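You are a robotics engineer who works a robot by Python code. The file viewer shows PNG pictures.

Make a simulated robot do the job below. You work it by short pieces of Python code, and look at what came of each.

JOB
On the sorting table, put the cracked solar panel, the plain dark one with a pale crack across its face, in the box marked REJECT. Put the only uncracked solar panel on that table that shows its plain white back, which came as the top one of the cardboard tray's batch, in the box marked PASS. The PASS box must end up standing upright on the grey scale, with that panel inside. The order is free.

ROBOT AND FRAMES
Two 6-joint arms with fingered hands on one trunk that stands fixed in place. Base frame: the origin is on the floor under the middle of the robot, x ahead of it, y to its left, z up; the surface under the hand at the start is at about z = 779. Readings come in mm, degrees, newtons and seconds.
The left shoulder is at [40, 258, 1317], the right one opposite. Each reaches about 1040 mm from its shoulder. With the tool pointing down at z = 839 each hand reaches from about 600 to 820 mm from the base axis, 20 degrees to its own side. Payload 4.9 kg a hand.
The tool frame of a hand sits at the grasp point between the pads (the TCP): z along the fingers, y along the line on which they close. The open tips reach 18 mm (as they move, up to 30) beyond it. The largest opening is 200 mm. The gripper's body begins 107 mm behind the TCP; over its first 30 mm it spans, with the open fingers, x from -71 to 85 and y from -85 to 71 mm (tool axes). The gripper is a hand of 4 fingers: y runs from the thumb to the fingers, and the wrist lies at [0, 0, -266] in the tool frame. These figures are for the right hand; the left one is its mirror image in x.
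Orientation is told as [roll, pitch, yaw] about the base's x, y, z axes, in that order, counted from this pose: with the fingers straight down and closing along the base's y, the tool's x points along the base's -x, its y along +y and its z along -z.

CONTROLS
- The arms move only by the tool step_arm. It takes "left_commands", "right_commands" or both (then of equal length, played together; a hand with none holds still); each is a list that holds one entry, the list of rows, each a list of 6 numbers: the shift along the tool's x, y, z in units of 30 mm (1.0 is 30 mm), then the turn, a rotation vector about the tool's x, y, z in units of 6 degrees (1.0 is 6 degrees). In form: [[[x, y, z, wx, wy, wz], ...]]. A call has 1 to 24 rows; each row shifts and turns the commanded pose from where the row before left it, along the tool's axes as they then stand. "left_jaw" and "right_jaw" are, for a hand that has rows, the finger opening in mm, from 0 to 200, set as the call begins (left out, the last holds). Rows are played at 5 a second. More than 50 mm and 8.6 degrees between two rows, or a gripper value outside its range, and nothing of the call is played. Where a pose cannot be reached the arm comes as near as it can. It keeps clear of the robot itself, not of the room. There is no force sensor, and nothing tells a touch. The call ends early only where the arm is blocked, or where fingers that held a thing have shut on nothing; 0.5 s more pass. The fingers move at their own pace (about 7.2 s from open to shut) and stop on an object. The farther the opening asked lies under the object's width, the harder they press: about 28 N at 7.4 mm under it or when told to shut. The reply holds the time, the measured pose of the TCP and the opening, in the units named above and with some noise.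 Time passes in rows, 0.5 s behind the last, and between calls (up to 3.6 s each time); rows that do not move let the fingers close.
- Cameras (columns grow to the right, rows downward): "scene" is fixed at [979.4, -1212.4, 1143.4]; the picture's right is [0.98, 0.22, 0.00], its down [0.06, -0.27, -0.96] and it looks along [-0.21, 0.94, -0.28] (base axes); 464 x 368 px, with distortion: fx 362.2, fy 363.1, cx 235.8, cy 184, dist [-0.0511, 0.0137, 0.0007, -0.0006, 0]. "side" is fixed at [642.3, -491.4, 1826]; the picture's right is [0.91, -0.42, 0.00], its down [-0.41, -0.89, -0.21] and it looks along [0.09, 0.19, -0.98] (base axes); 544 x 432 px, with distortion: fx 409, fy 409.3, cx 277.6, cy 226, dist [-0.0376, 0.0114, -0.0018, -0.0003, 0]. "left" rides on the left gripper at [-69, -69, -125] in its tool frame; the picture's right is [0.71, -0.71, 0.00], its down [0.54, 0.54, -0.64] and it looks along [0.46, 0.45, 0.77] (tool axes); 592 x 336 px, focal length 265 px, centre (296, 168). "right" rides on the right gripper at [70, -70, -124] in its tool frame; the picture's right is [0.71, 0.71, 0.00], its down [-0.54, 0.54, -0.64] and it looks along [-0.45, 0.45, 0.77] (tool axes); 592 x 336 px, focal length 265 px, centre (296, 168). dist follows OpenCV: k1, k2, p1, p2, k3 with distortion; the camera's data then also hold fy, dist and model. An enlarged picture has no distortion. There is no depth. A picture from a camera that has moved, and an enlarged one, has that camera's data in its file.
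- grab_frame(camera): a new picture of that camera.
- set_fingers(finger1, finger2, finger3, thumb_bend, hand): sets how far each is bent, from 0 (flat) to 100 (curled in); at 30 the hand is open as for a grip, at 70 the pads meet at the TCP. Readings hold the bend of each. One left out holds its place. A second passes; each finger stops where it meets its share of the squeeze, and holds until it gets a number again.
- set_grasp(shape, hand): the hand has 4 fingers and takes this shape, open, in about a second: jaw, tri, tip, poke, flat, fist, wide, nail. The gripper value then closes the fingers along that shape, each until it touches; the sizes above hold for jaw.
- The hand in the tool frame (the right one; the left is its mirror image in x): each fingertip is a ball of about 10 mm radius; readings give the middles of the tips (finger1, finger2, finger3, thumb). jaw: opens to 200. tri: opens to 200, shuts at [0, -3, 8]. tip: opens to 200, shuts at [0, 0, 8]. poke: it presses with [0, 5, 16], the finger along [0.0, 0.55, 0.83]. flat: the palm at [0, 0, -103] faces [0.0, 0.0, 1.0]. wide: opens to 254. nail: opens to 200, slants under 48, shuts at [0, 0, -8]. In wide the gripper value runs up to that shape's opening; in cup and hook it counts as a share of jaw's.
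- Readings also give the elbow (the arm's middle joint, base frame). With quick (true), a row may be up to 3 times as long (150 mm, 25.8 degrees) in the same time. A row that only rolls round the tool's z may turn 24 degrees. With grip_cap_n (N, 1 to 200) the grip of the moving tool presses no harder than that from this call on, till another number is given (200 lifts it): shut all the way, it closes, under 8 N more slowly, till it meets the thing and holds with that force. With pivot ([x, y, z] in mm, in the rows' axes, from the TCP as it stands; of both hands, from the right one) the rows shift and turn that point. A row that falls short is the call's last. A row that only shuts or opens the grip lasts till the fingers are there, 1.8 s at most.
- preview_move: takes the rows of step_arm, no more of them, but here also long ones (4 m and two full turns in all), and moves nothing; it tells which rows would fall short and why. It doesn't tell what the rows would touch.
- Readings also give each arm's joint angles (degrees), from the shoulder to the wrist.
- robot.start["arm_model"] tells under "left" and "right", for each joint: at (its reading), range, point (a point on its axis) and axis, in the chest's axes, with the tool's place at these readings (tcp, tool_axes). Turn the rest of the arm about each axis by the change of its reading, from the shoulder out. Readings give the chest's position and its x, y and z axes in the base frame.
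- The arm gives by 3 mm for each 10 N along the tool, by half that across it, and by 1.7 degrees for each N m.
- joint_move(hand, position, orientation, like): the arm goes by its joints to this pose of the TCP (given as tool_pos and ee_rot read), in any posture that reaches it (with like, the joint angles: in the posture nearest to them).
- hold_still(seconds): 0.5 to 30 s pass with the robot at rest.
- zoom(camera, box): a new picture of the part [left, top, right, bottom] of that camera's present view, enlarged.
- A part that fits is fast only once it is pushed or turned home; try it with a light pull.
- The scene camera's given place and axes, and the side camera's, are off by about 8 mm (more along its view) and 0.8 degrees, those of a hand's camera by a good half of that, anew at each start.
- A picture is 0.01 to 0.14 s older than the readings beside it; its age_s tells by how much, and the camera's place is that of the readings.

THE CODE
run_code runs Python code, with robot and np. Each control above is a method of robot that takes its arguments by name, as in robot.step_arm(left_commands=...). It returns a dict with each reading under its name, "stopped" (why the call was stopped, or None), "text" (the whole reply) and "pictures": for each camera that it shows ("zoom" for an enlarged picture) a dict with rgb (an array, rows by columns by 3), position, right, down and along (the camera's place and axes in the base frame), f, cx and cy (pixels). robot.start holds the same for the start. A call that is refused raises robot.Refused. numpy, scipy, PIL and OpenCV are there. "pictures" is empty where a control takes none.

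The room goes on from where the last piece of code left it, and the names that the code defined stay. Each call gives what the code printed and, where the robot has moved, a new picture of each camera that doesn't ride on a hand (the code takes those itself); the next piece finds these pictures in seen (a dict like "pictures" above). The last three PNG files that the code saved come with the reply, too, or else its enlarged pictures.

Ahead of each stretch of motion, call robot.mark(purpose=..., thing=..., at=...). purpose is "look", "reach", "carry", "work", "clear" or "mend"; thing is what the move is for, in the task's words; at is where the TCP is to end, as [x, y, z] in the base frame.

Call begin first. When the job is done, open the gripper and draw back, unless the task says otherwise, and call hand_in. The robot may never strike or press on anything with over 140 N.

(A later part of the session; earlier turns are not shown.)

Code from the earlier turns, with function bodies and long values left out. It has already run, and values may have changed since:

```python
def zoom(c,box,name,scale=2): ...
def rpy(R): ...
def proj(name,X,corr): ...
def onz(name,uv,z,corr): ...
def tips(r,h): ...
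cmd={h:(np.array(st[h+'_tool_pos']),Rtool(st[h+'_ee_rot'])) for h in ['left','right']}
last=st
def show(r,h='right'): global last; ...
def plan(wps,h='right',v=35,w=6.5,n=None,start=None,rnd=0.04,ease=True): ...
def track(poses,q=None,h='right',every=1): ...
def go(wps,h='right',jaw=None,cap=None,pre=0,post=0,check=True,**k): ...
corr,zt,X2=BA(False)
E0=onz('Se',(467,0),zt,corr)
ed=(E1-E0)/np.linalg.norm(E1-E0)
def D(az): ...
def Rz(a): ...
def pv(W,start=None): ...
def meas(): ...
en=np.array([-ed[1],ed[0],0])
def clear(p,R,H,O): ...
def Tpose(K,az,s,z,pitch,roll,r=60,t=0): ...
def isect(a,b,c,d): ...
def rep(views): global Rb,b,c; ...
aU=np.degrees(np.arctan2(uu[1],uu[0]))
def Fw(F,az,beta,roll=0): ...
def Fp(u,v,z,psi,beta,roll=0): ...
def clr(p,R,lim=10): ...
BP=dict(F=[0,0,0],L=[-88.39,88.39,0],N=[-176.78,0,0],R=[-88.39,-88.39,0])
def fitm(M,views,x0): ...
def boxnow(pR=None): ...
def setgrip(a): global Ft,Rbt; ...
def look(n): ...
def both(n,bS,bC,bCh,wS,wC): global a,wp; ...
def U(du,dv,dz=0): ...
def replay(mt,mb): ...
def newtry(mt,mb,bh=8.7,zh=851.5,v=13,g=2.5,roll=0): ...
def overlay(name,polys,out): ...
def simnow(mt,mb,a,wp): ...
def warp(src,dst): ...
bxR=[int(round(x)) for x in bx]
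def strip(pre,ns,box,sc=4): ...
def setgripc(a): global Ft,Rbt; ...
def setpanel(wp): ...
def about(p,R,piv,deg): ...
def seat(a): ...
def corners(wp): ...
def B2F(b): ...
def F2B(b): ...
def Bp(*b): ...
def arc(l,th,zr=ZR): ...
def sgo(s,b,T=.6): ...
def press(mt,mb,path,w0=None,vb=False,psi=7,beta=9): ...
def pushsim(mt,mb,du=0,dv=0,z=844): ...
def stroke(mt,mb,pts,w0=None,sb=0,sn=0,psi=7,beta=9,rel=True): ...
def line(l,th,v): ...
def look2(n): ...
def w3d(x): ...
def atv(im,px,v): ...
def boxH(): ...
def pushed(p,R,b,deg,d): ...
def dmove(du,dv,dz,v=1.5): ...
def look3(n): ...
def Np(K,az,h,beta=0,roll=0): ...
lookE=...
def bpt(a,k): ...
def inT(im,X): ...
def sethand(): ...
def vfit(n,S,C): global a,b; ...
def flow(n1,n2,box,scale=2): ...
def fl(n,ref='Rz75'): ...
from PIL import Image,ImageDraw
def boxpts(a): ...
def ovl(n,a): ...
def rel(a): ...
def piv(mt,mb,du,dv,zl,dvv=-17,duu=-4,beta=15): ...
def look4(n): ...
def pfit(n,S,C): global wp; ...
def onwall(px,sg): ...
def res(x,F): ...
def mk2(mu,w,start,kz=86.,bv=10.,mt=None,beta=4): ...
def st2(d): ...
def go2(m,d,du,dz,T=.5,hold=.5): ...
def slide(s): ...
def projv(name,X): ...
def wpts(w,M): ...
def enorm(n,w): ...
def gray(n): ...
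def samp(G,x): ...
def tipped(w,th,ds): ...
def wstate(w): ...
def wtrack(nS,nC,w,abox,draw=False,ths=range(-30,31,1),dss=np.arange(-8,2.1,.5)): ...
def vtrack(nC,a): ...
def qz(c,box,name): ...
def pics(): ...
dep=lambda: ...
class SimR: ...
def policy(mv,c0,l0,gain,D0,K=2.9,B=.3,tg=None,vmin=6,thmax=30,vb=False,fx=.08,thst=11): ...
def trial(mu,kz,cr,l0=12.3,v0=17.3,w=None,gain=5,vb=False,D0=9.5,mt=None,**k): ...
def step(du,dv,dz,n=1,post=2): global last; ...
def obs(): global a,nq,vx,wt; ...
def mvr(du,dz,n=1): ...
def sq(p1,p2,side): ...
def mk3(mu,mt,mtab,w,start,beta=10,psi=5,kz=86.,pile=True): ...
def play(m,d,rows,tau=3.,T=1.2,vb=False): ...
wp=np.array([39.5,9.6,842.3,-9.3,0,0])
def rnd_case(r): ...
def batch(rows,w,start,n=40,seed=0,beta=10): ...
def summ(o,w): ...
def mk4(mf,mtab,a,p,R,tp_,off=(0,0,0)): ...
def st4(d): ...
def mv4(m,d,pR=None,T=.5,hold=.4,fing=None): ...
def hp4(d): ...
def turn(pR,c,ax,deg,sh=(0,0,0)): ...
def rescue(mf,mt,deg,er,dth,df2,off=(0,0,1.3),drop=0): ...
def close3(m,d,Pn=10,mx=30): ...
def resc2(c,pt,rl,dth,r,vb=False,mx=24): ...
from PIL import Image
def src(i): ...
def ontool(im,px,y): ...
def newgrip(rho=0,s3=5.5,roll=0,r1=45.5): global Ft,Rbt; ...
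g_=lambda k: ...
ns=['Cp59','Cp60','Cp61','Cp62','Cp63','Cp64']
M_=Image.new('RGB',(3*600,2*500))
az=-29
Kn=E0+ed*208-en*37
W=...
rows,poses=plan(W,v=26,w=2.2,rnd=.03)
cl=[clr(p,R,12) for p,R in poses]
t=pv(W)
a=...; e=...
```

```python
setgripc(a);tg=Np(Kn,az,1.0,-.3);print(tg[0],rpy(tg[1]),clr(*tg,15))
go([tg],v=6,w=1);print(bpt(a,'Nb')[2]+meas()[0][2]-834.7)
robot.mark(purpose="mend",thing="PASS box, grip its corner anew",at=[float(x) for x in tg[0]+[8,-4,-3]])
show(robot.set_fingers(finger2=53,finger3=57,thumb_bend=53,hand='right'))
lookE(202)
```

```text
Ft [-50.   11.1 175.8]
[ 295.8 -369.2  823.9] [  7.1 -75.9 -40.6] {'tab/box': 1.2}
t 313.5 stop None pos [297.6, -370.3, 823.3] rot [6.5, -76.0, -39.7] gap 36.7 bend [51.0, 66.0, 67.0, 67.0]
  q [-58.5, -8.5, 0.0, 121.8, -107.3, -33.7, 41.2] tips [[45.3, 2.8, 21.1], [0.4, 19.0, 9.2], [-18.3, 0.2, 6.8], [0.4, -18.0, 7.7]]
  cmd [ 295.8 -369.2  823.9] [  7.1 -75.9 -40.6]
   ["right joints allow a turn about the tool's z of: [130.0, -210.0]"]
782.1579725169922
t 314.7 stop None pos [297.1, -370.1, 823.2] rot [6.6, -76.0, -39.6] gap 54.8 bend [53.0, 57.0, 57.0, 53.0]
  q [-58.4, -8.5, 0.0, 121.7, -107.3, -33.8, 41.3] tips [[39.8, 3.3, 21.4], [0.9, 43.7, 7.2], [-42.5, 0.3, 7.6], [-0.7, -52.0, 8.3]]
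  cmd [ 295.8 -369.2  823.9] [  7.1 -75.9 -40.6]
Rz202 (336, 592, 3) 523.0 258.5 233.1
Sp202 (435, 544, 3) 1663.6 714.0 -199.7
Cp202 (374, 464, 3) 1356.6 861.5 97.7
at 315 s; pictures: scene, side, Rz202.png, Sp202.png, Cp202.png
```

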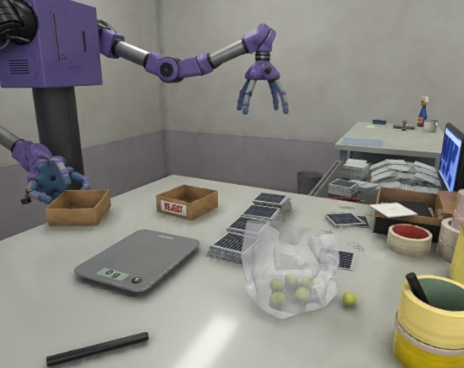

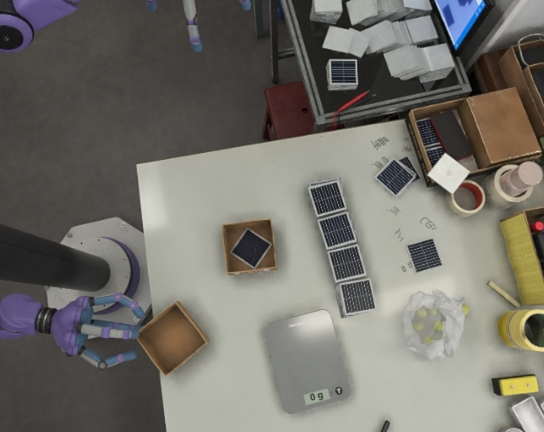

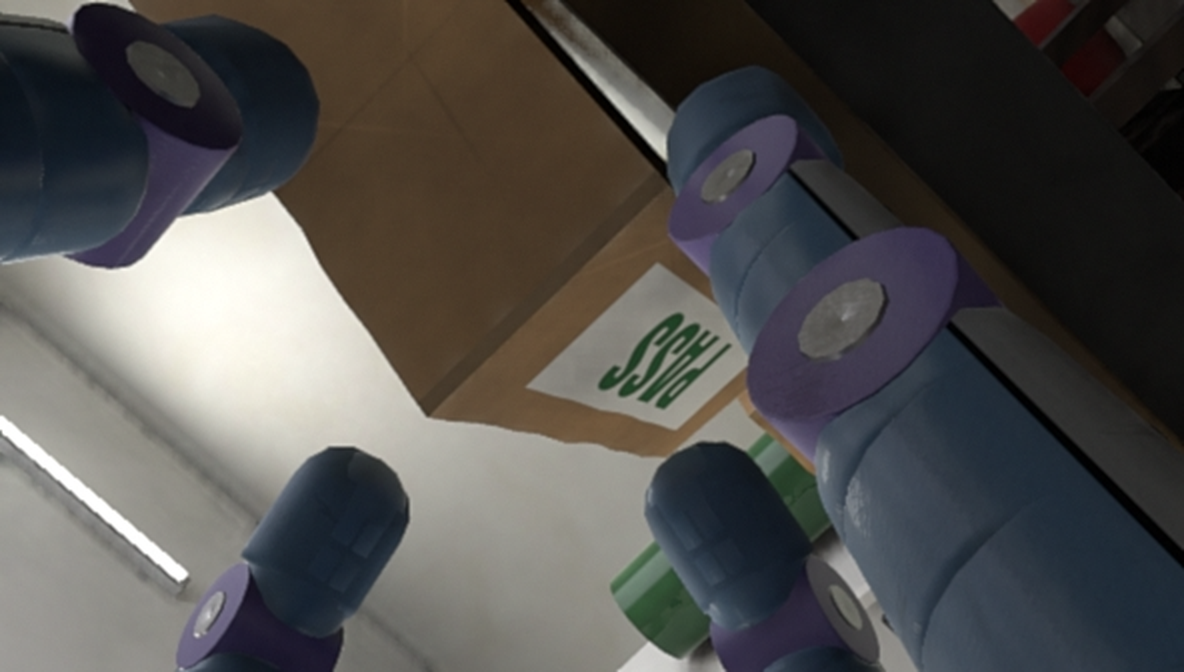

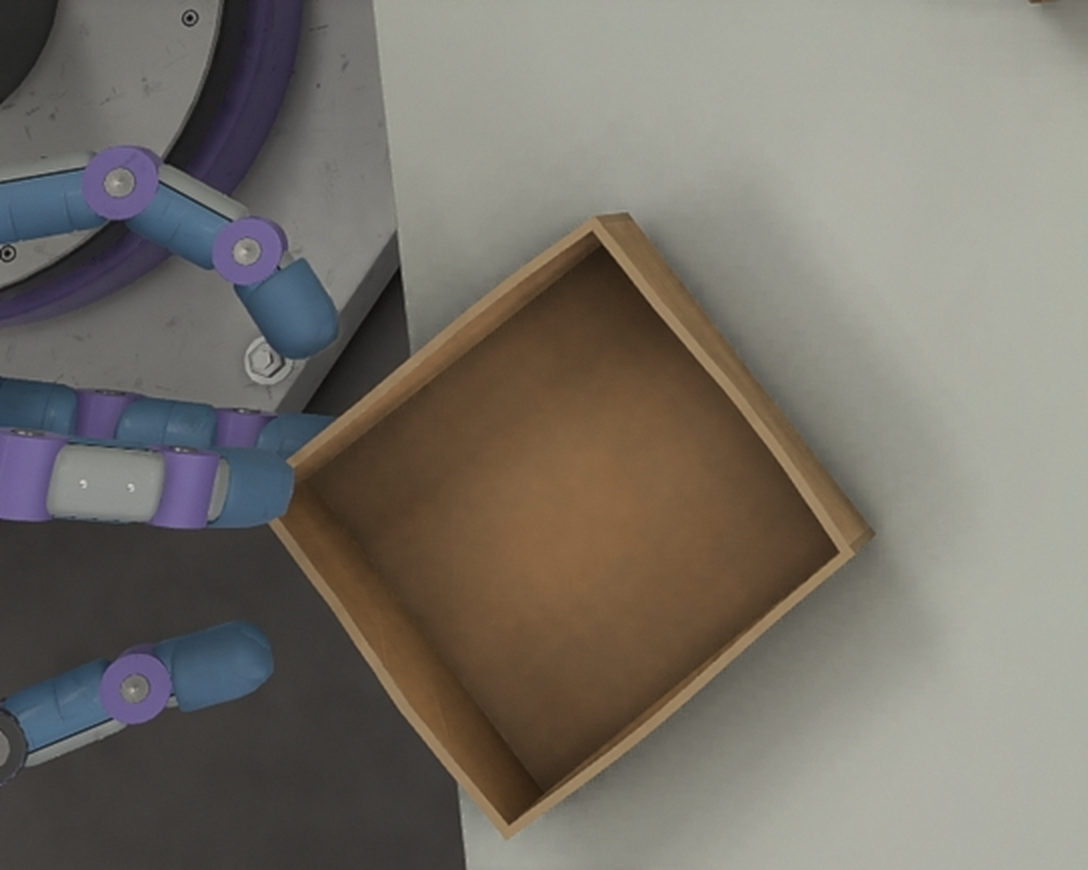

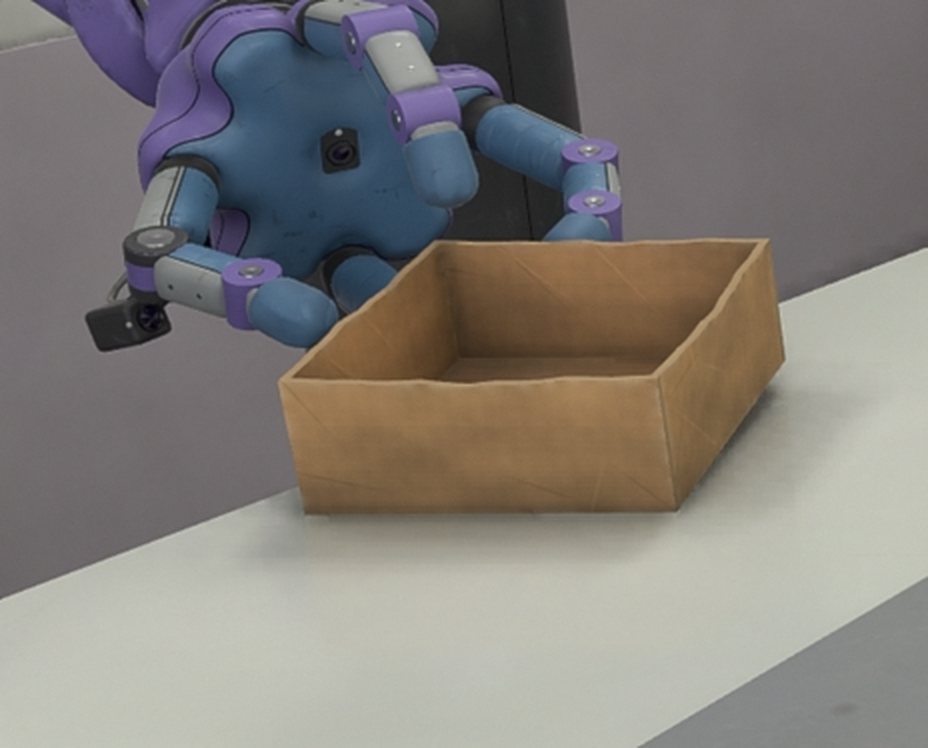

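```python
a,e=fitm(BP,{'Sp202':dict(F=(851,552),L=(594,215),R=(507,840),Fb=(877,533),Lb=(630,212)),'Cp202':dict(F=(657,375),L=(769,238),R=(278,381),N=(436,239),Fb=(677,510),Rb=(305,513),Lb=(786,359))},boxnow());print(a,e);seat(a);rel(a)
Kc=bpt(a,'Nb');az=a[3]+aU;print({k:bpt(a,k) for k in ('Nb','Fb','Lb','Rb')},az,'overhang',(E0-Kc)@en);Kc[2]=778.4
print(newgrip(2,4.5,2.3))
p,R=cmd['right'];tg=Np(Kc-5*D(az),az,-8)
W=[(p+[0,0,-12],R),tg]
rows,poses=plan(W,v=4,w=1.8,rnd=.03);b1_=np.array(last['right_fingertips'][0]);print([np.round((p_+R_@b1_-Kc)@Rz(az)).tolist() for p_,R_ in poses]);print(min((E0-p_-R_@b1_)@en for p_,R_ in poses));t=pv(W);print(t)
if 'every row' in t and e<5 and min((E0-p_-R_@b1_)@en for p_,R_ in poses)>14:
    go(W,v=4,w=1.8,rnd=.03);print([((x-Kc)@Rz(az)) for x in tips(last,'right')]);lookE(203)
```

```text
[-647.2 -257.2  828.9  -19.1    2.7    3. ] 2.9
[array([  5.4,   6.5, -57.8]), array([  0.7,  48. , -17.8]), array([ 7.7,  5.2, 25.6]), array([ -2. , -47.6, -14.4])] side gaps [np.float64(23.438741553183277), np.float64(25.05670473182824)]
N,Nb in tool [array([-15.8,  -4.7,   5.3]), array([33.2, -3.6, 14.9])] yaw,-rho,roll [  2.5 -11.2   0.8]
{'Nb': array([ 301.1, -375.8,  787.3]), 'Fb': array([ 453. , -465.9,  779. ]), 'Lb': array([ 422.3, -345. ,  787.7]), 'Rb': array([ 331.9, -496.7,  778.6])} -30.669354475508708 overhang 35.44934359252255
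(array([ 15.4,  -0. , -60. ]), np.float64(-24.02216591035822))
[[3.0, 7.0, 0.0], [3.0, 7.0, -2.0], [3.0, 7.0, -6.0], [4.0, 7.0, -9.0], [4.0, 6.0, -10.0], [5.0, 5.0, -11.0], [6.0, 5.0, -11.0], [7.0, 4.0, -11.0], [8.0, 3.0, -12.0], [9.0, 2.0, -12.0], [10.0, 2.0, -12.0], [11.0, 1.0, -12.0], [11.0, 1.0, -12.0]]
24.77664799146558
every row is in reach
t 317.7 stop None pos [294.8, -372.6, 805.1] rot [-52.6, -86.8, 22.2] gap 54.5 bend [53.0, 53.0, 56.0, 53.0]
  q [-53.8, -4.2, 0.0, 108.6, -124.7, -49.7, 65.0] tips [[39.8, 3.3, 21.4], [0.5, 51.4, 9.1], [-45.5, -0.4, 8.3], [0.2, -52.7, 7.9]]
  cmd [ 292.8 -372.   806.7] [-49.  -87.   18.3]
   ["right joints allow a turn about the tool's z of: [100.0, -230.0]"]
[array([ 12.9,   1.1, -13.9]), array([ 1.7, 50.9, 23.6]), array([ 2.8,  1.2, 71.9]), array([  1.1, -53.1,  28.6])]
Rz203 (336, 592, 3) 523.0 258.5 233.1
Sp203 (435, 544, 3) 1663.6 714.0 -199.7
Cp203 (374, 464, 3) 1356.6 861.5 97.7
at 318 s; pictures: scene, side, Rz203.png, Sp203.png, Cp203.png
```

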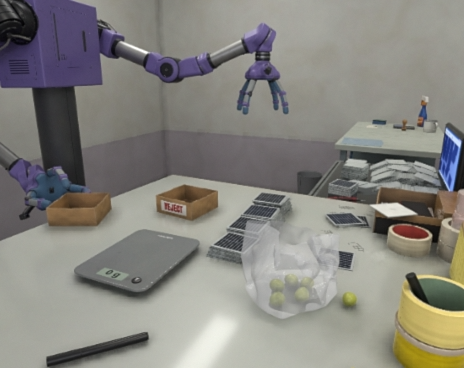

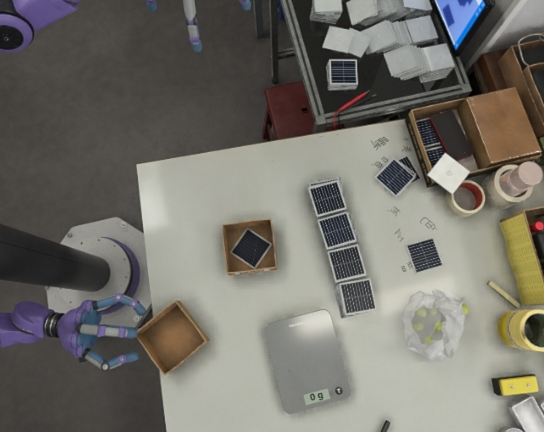

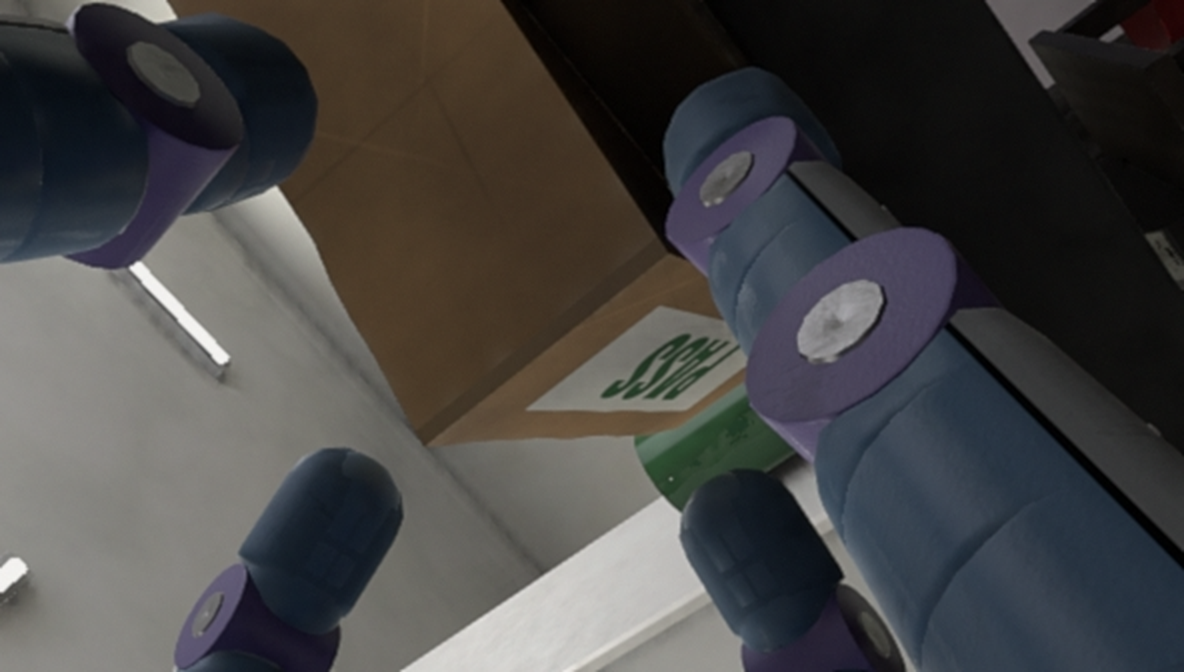

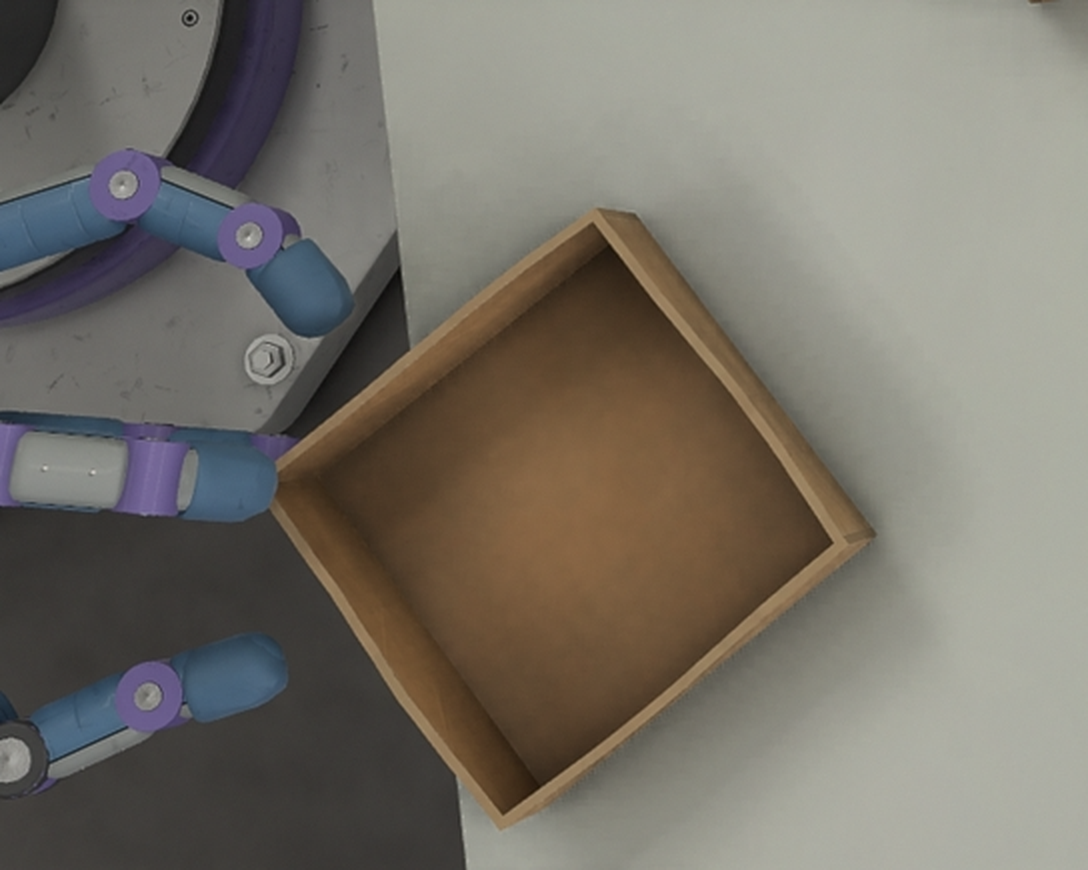

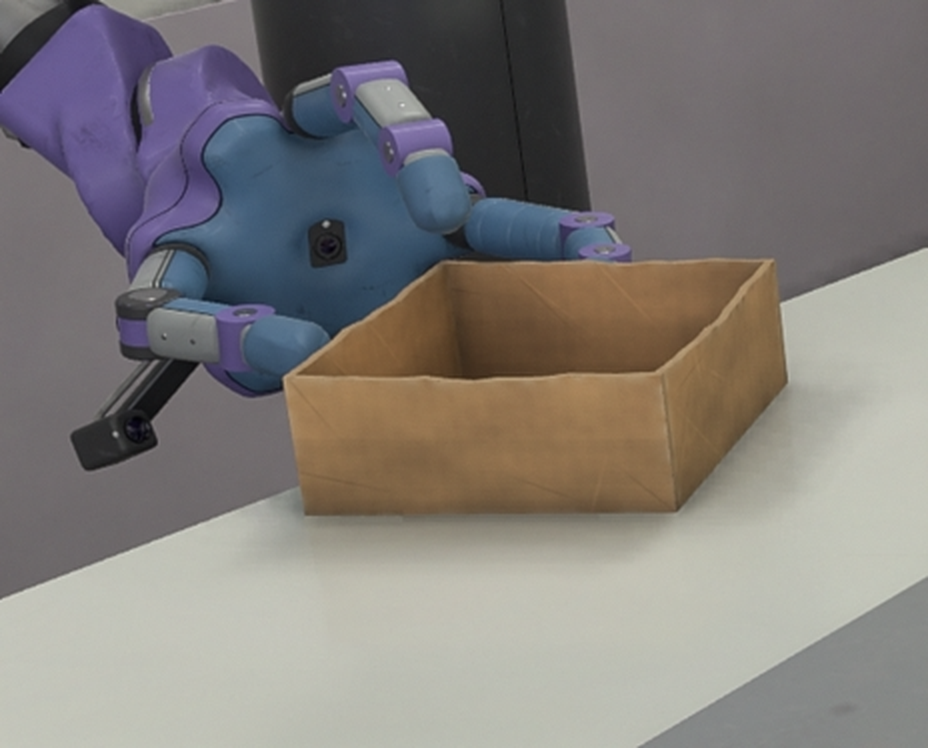

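```python
a,e=fitm(BP,{'Sp203':dict(F=(843,543),L=(596,208),R=(502,830),Fb=(877,533),Lb=(636,213)),'Cp203':dict(F=(662,373),L=(775,259),R=(283,377),N=(444,259),Fb=(677,510),Rb=(305,515),Lb=(788,381))},a);print(a,e);seat(a);rel(a)
Kc=bpt(a,'Nb');az=a[3]+aU;print({k:bpt(a,k) for k in ('Nb','Fb','Lb','Rb')},az,'overhang',(E0-Kc)@en);Kc[2]=778.4
print(proj('Rz203',bpt(a,'N'),corr),proj('Rz203',bpt(a,'Nb'),corr),'seen (426,446) (667,252)')
def lookG(n):
    zoom('side',[117,316,157,348],'Sg%d'%n);zoom('scene',[47,174,87,206],'Cg%d'%n)
lookG(203)
for n in ('Rz203','Sg203','Cg203'): ovl(n,a)
```

```text
[-648.5 -254.2  828.6  -19.1   -0.2    0. ] 4.5
[array([ 12.9,   1.2, -63.7]), array([  1.8,  51. , -26.1]), array([ 3. ,  1.3, 22.1]), array([  1.2, -53. , -21.1])] side gaps [np.float64(24.769553196883066), np.float64(26.626182002573287)]
N,Nb in tool [array([-23.2,  -0.7,   6.1]), array([26.7,  1.6,  8. ])] yaw,-rho,roll [-0.3 -2.1  2.6]
{'Nb': array([ 301.1, -375.9,  778.1]), 'Fb': array([ 453.1, -466.1,  778.6]), 'Lb': array([ 422.2, -344.9,  778.4]), 'Rb': array([ 332. , -497. ,  778.3])} -30.683062557030095 overhang 35.468439368019716
[427.9 436.8] [672.8 243.7] seen (426,446) (667,252)
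Sg203 (435, 544, 3) 5450.2 2160.1 -1207.1
Cg203 (374, 464, 3) 4078.1 2151.9 119.4
at 318 s; pictures: Rz203o.png, Sg203o.png, Cg203o.png
```

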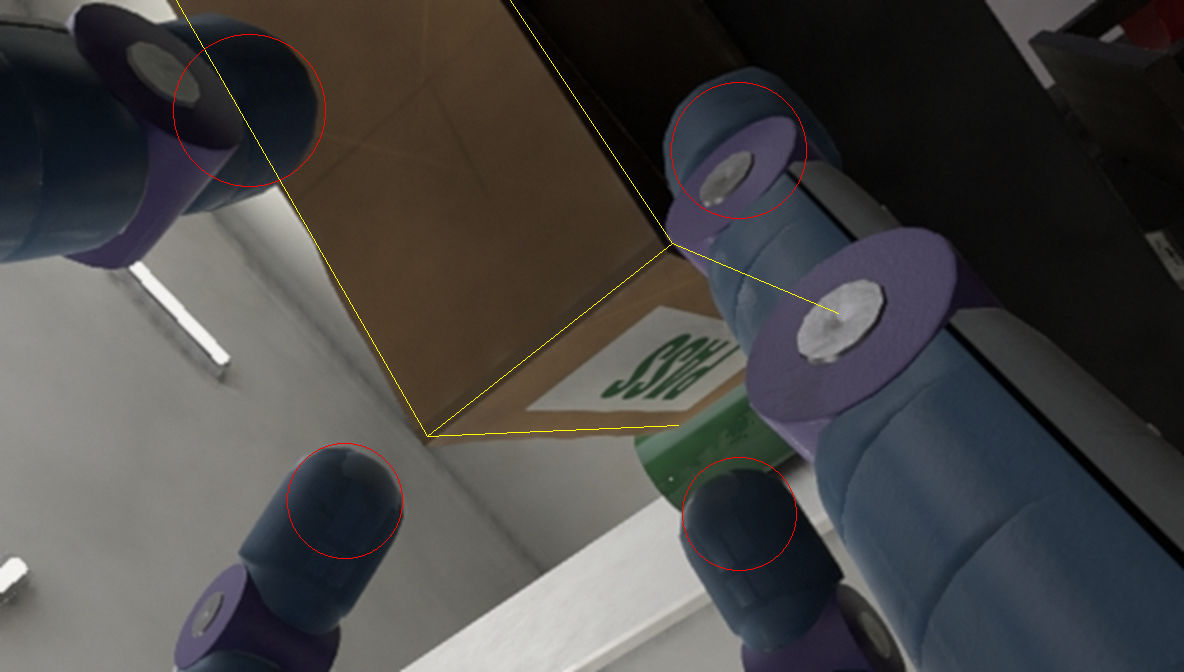

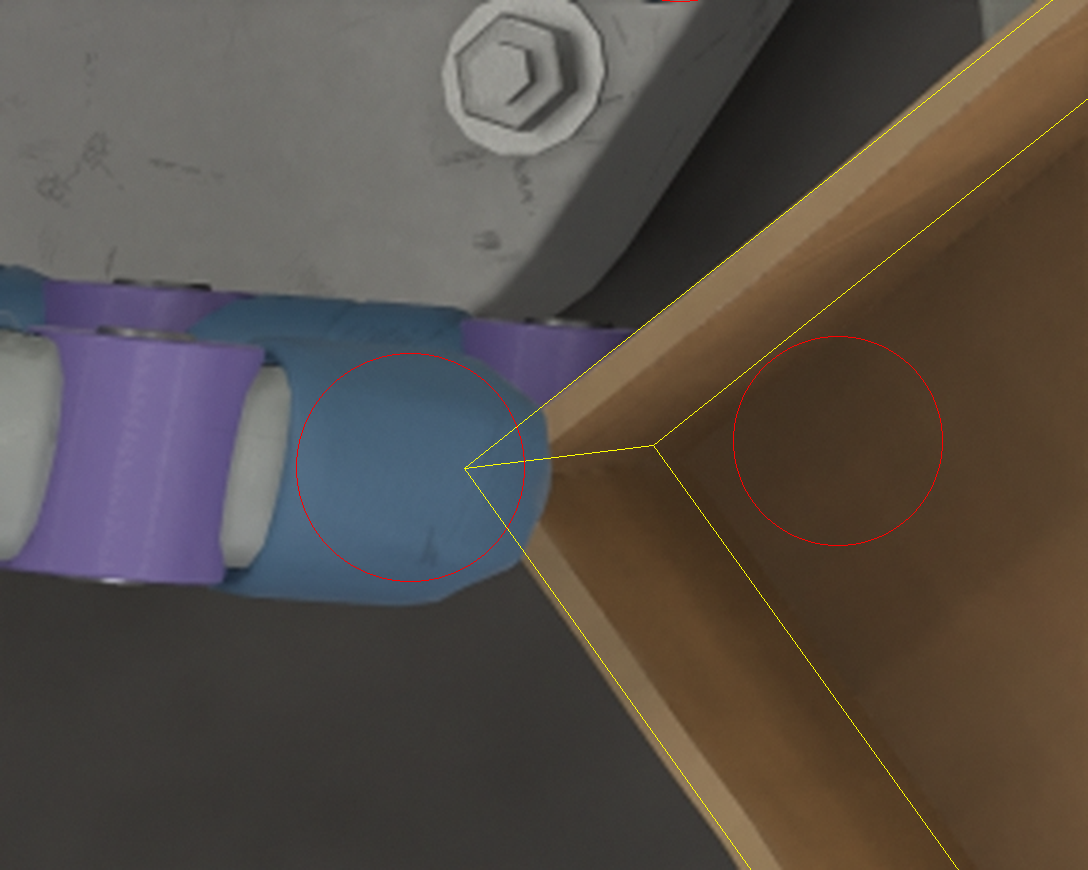

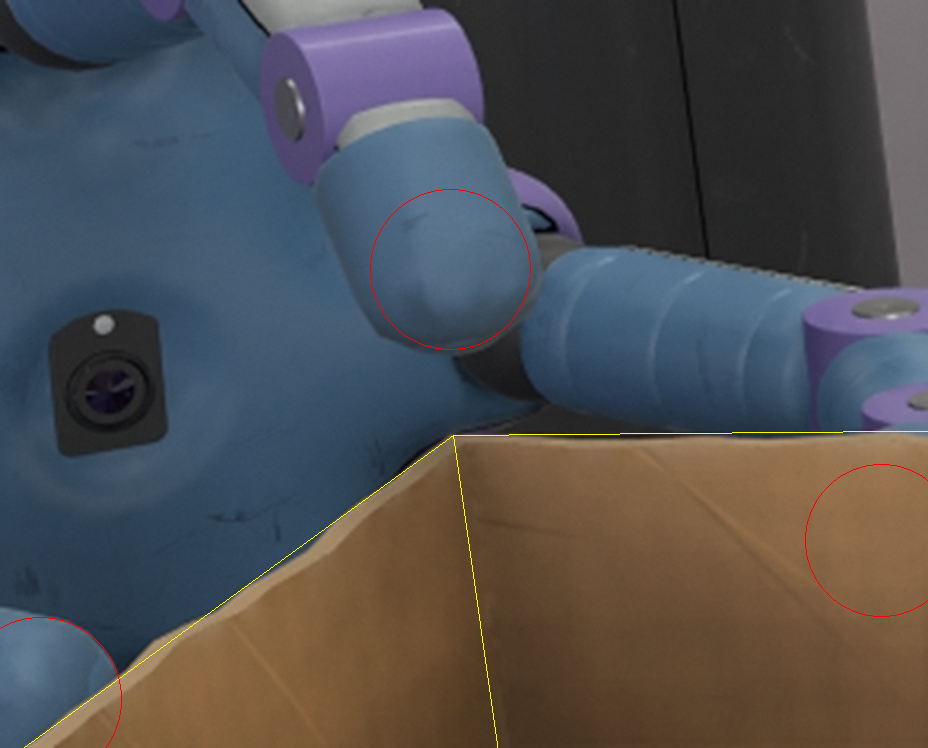

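```python
p,R=cmd['right'];go([(p+[0,0,3]+0.8*D(az)-1.3*D(az+90),R)],n=2);seat(a)
zoom('right',bxR,'Rz204');lookG(204)
print(flow('Sg203','Sg204',(40,330,260,570)),flow('Cg203','Cg204',(260,20,480,300)))
for n in ('Rz204','Sg204','Cg204'): ovl(n,a)
```

```text
t 318.3 stop None pos [294.6, -373.9, 808.2] rot [-54.3, -86.8, 23.8] gap 54.5 bend [53.0, 53.0, 56.0, 53.0]
  q [-54.0, -3.9, 0.0, 109.2, -124.2, -49.5, 64.4] tips [[39.8, 3.3, 21.4], [0.5, 51.4, 9.1], [-45.5, -0.4, 8.3], [0.2, -52.7, 7.9]]
  cmd [ 292.8 -373.5  809.7] [-49.  -87.   18.3]
   ["right joints allow a turn about the tool's z of: [100.0, -230.0]"]
[array([ 13.5,  -0.1, -60.5]), array([  2.4,  49.7, -23.1]), array([ 3.4,  0.1, 25.3]), array([  1.6, -54.2, -17.9])] side gaps [np.float64(23.47749621723475), np.float64(27.20690404744807)]
Rz204 (336, 592, 3) 523.0 258.5 233.1
Sg204 (435, 544, 3) 5450.2 2160.1 -1207.1
Cg204 (374, 464, 3) 4078.1 2151.9 119.4
(array([-1.7, 13.1]), 0.996) (array([ -5.6, -21. ]), 0.998)
at 318 s; pictures: scene, side, Rz204o.png, Sg204o.png, Cg204o.png
```

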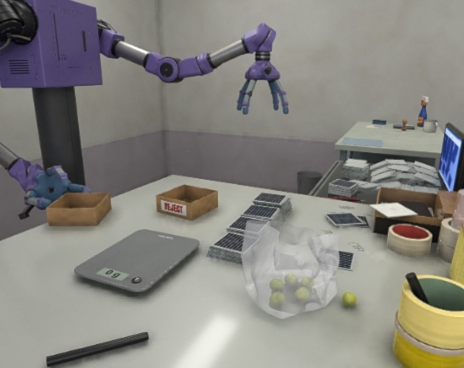

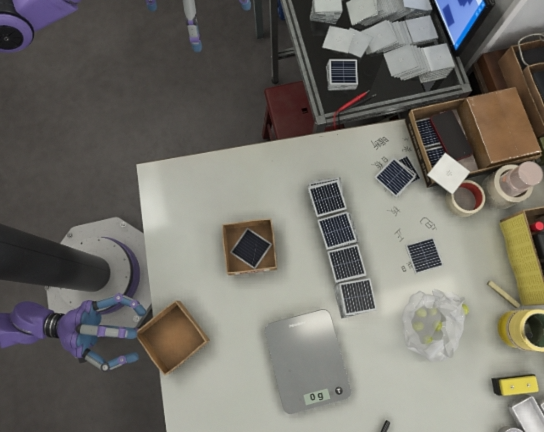

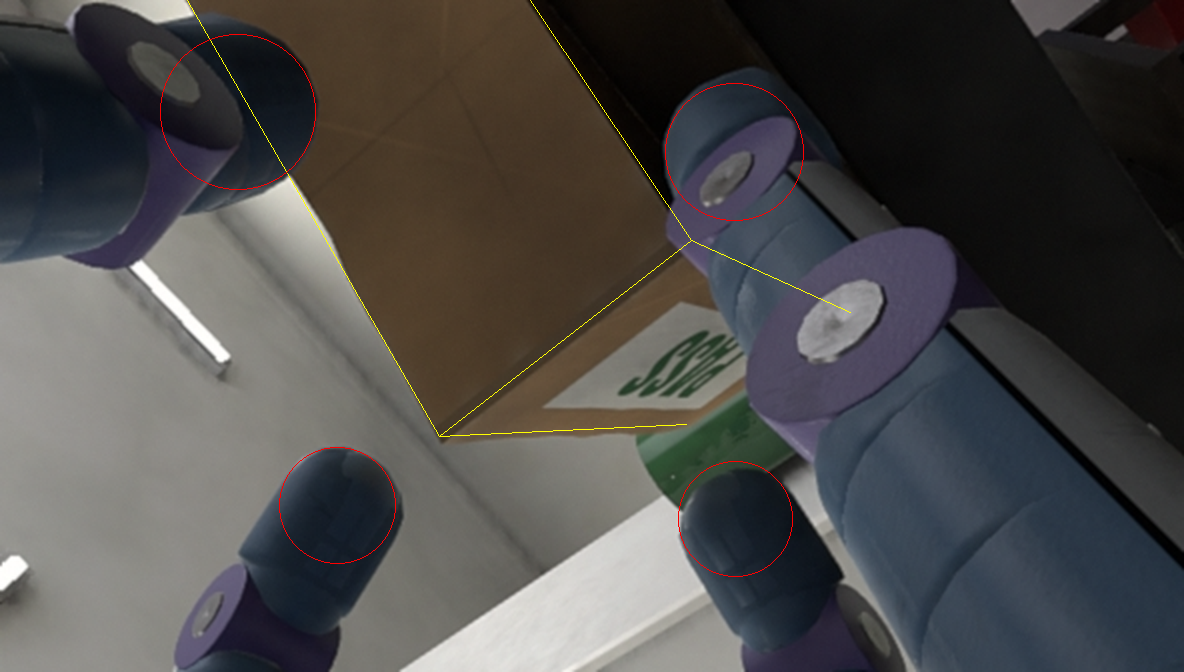

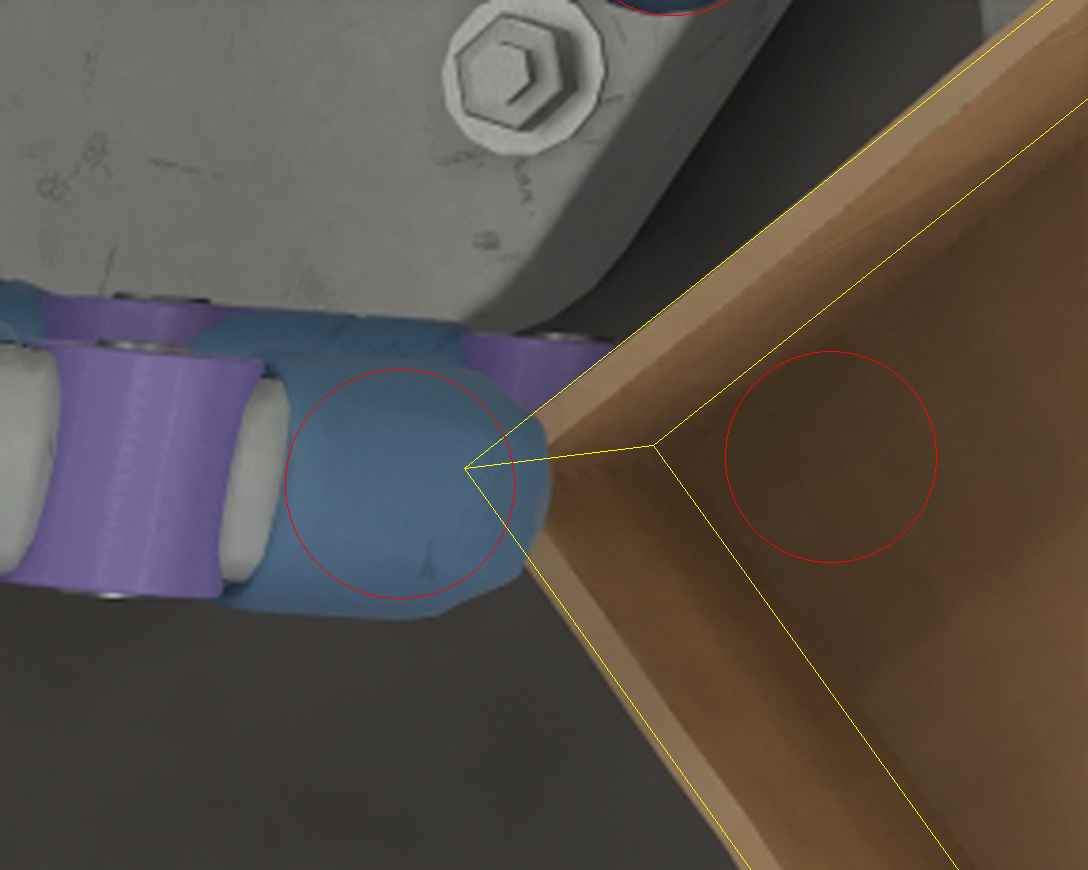

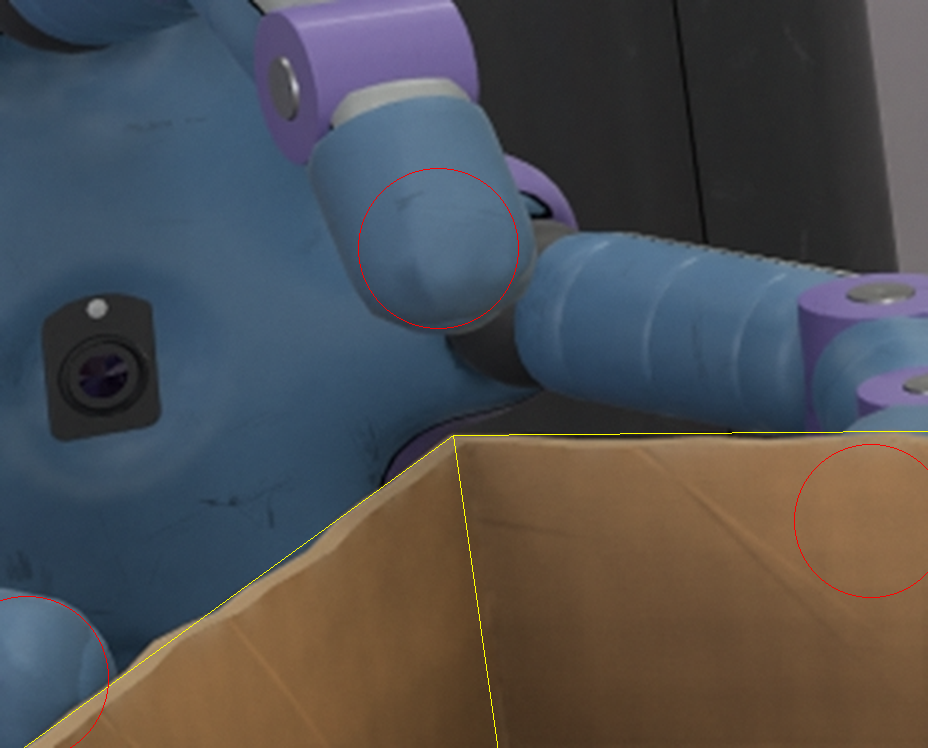

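```python
p,R=cmd['right'];go([(p+[0,0,6.3],R)],n=2);seat(a)
zoom('right',bxR,'Rz205a')
show(robot.set_fingers(finger3=65.3,hand='right'));show(robot.hold_still(seconds=.8))
lookG(205);lookE(205)
```

```text
t 319.1 stop None pos [295.1, -374.6, 814.9] rot [-53.3, -86.8, 22.9] gap 54.5 bend [53.0, 53.0, 56.0, 53.0]
  q [-54.6, -4.1, 0.0, 110.4, -124.1, -49.0, 63.8] tips [[39.8, 3.3, 21.4], [0.5, 51.4, 9.1], [-45.5, -0.4, 8.3], [0.2, -52.7, 7.9]]
  cmd [ 292.8 -373.5  816. ] [-49.  -87.   18.3]
   ["right joints allow a turn about the tool's z of: [100.0, -230.0]"]
[array([ 14.3,  -0.4, -53.9]), array([  3.1,  49.4, -16.4]), array([ 4.3, -0.2, 31.9]), array([  2.5, -54.6, -11.3])] side gaps [np.float64(22.741843057939512), np.float64(26.804500451357654)]
Rz205a (336, 592, 3) 523.0 258.5 233.1
t 320.3 stop None pos [295.2, -374.6, 814.9] rot [-53.3, -86.8, 23.0] gap 56.1 bend [52.0, 53.0, 64.0, 53.0]
  q [-54.6, -4.0, 0.0, 110.4, -124.1, -49.0, 63.8] tips [[42.3, 3.4, 20.9], [0.5, 51.4, 9.1], [-24.1, 0.3, 9.9], [0.2, -52.7, 7.9]]
  cmd [ 292.8 -373.5  816. ] [-49.  -87.   18.3]
t 321.1 stop None pos [295.0, -374.6, 815.2] rot [-53.7, -87.0, 23.1] gap 58.4 bend [51.0, 53.0, 66.0, 53.0]
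  q [-54.6, -4.0, 0.0, 110.4, -124.1, -49.0, 63.9] tips [[44.4, 3.7, 21.5], [0.5, 51.4, 9.1], [-19.6, 0.3, 7.4], [0.2, -52.7, 7.9]]
  cmd [ 292.8 -373.5  816. ] [-49.  -87.   18.3]
Sg205 (435, 544, 3) 5450.2 2160.1 -1207.1
Cg205 (374, 464, 3) 4078.1 2151.9 119.4
Rz205 (336, 592, 3) 523.0 258.5 233.1
Sp205 (435, 544, 3) 1663.6 714.0 -199.7
Cp205 (374, 464, 3) 1356.6 861.5 97.7
at 321 s; pictures: scene, side, Rz205.png, Sp205.png, Cp205.png
```

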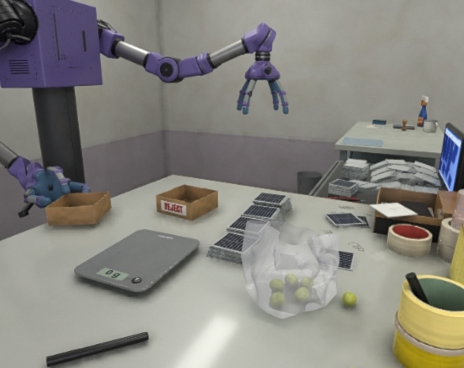

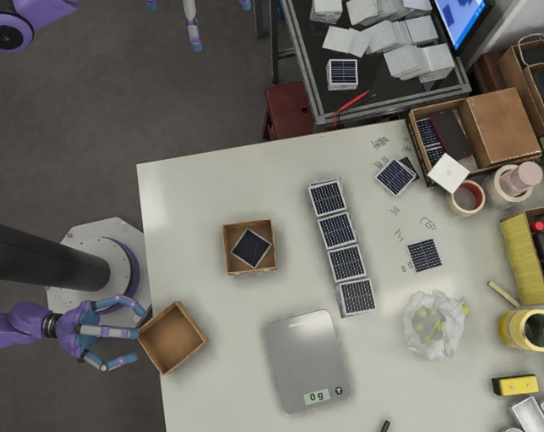

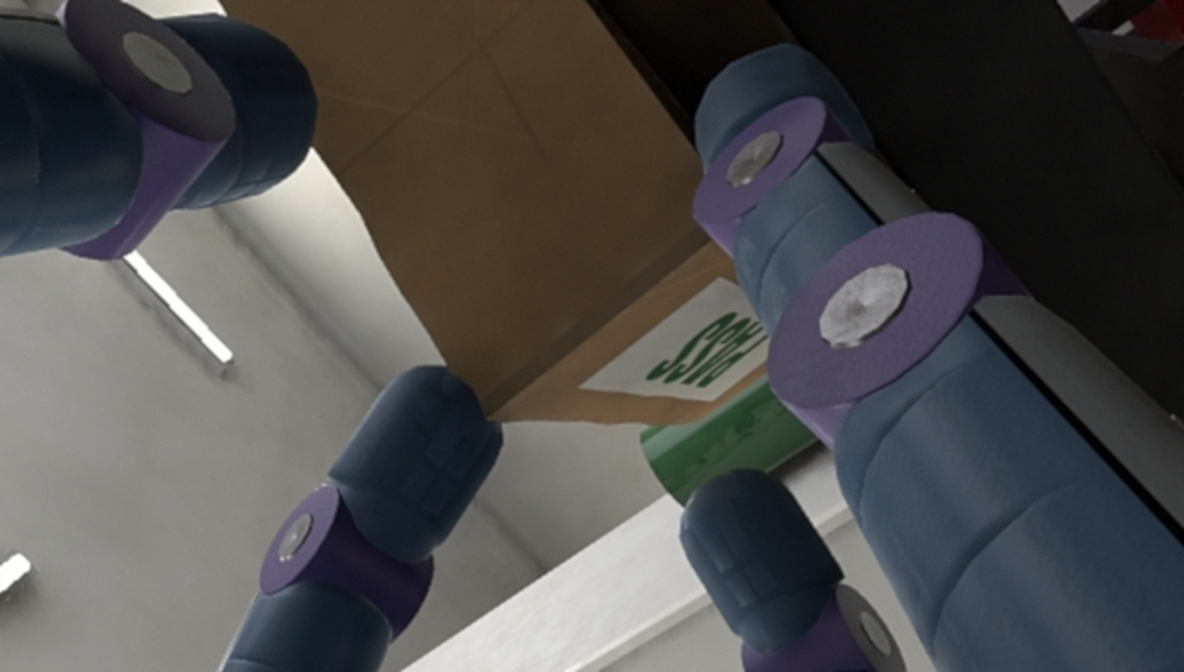

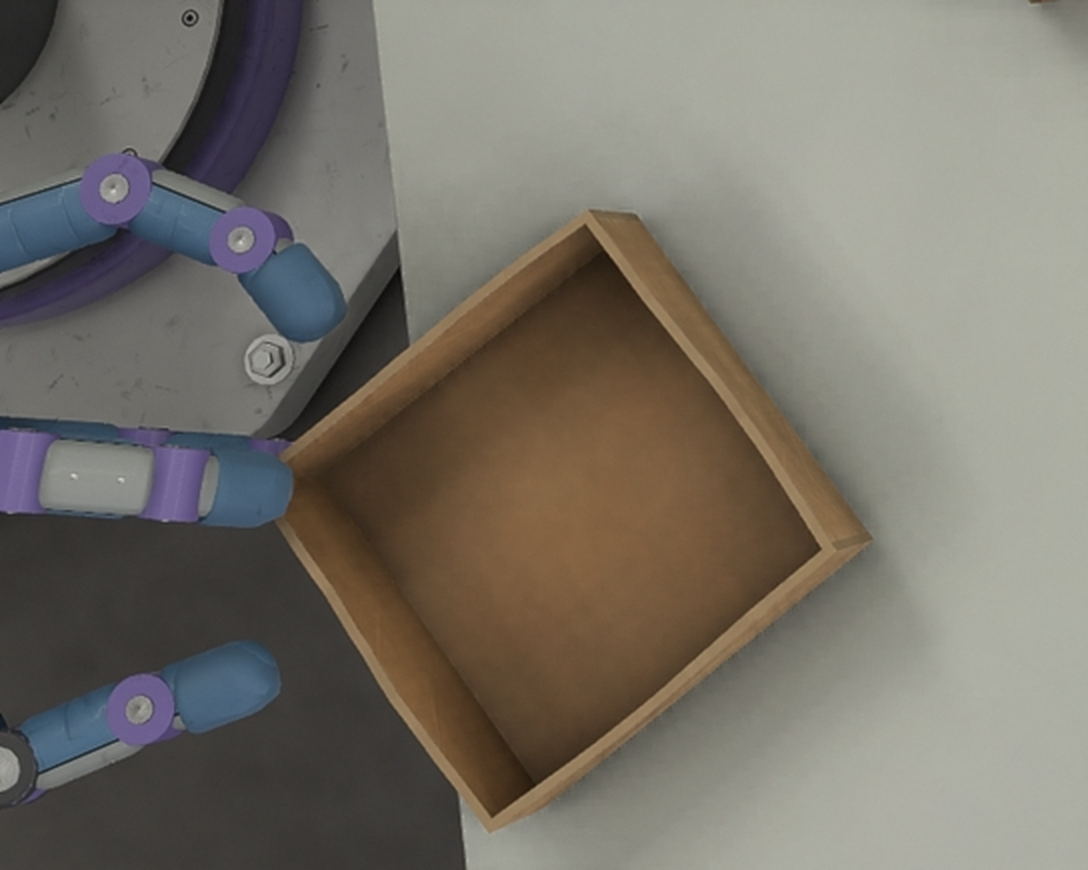

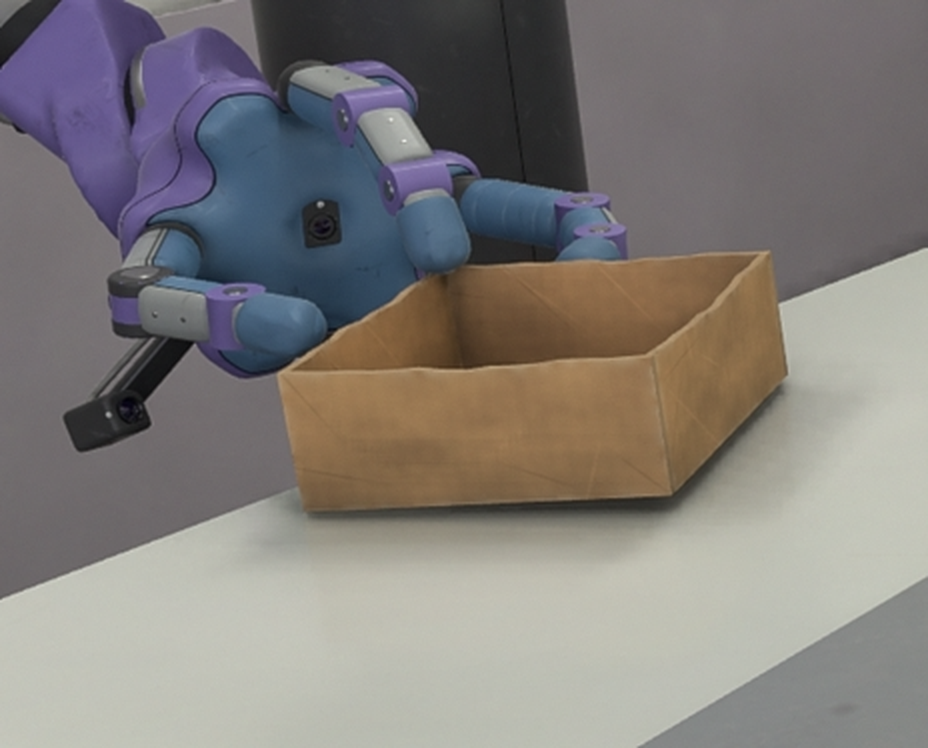

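```python
a,e=fitm(BP,{'Sp205':dict(F=(830,546),L=(588,210),R=(490,834),Fb=(873,538),Lb=(637,215)),'Cp205':dict(F=(651,355),L=(770,250),R=(277,373),Fb=(672,493),Rb=(305,511),Lb=(789,373))},a);print(a,e);seat(a);rel(a)
print({k:bpt(a,k) for k in ('Nb','Fb','Lb','Rb')})
for n in ('Rz205','Sg205','Cg205'): ovl(n,a)
M_=Image.new('RGB',(1500,560))
for i,n in enumerate(['Rz204','Rz205a','Rz205o']): M_.paste(Image.open(n+'.png').crop((330,20,830,580)),(500*i,0))
M_.save('seq.png')
```

```text
[-651.3 -254.8  835.3  -19.5   -3.3    0.7] 4.2
[array([ 13.4,  -0.5, -56.1]), array([  4.3,  49.5, -13.9]), array([ 5. , -0.4,  9. ]), array([  4.3, -54.4,  -7.9])] side gaps [np.float64(21.93636629420995), np.float64(25.43033824104986)]
N,Nb in tool [array([-10.2,   1.3,   3.3]), array([39.5,  4. ,  7.7])] yaw,-rho,roll [-0.7 -5.   3.2]
{'Nb': array([ 301.7, -375.9,  775.4]), 'Fb': array([ 452.9, -467. ,  785.4]), 'Lb': array([ 422.9, -345.7,  781.5]), 'Rb': array([ 331.7, -497.2,  779.3])}
at 321 s; pictures: Sg205o.png, Cg205o.png, seq.png
```

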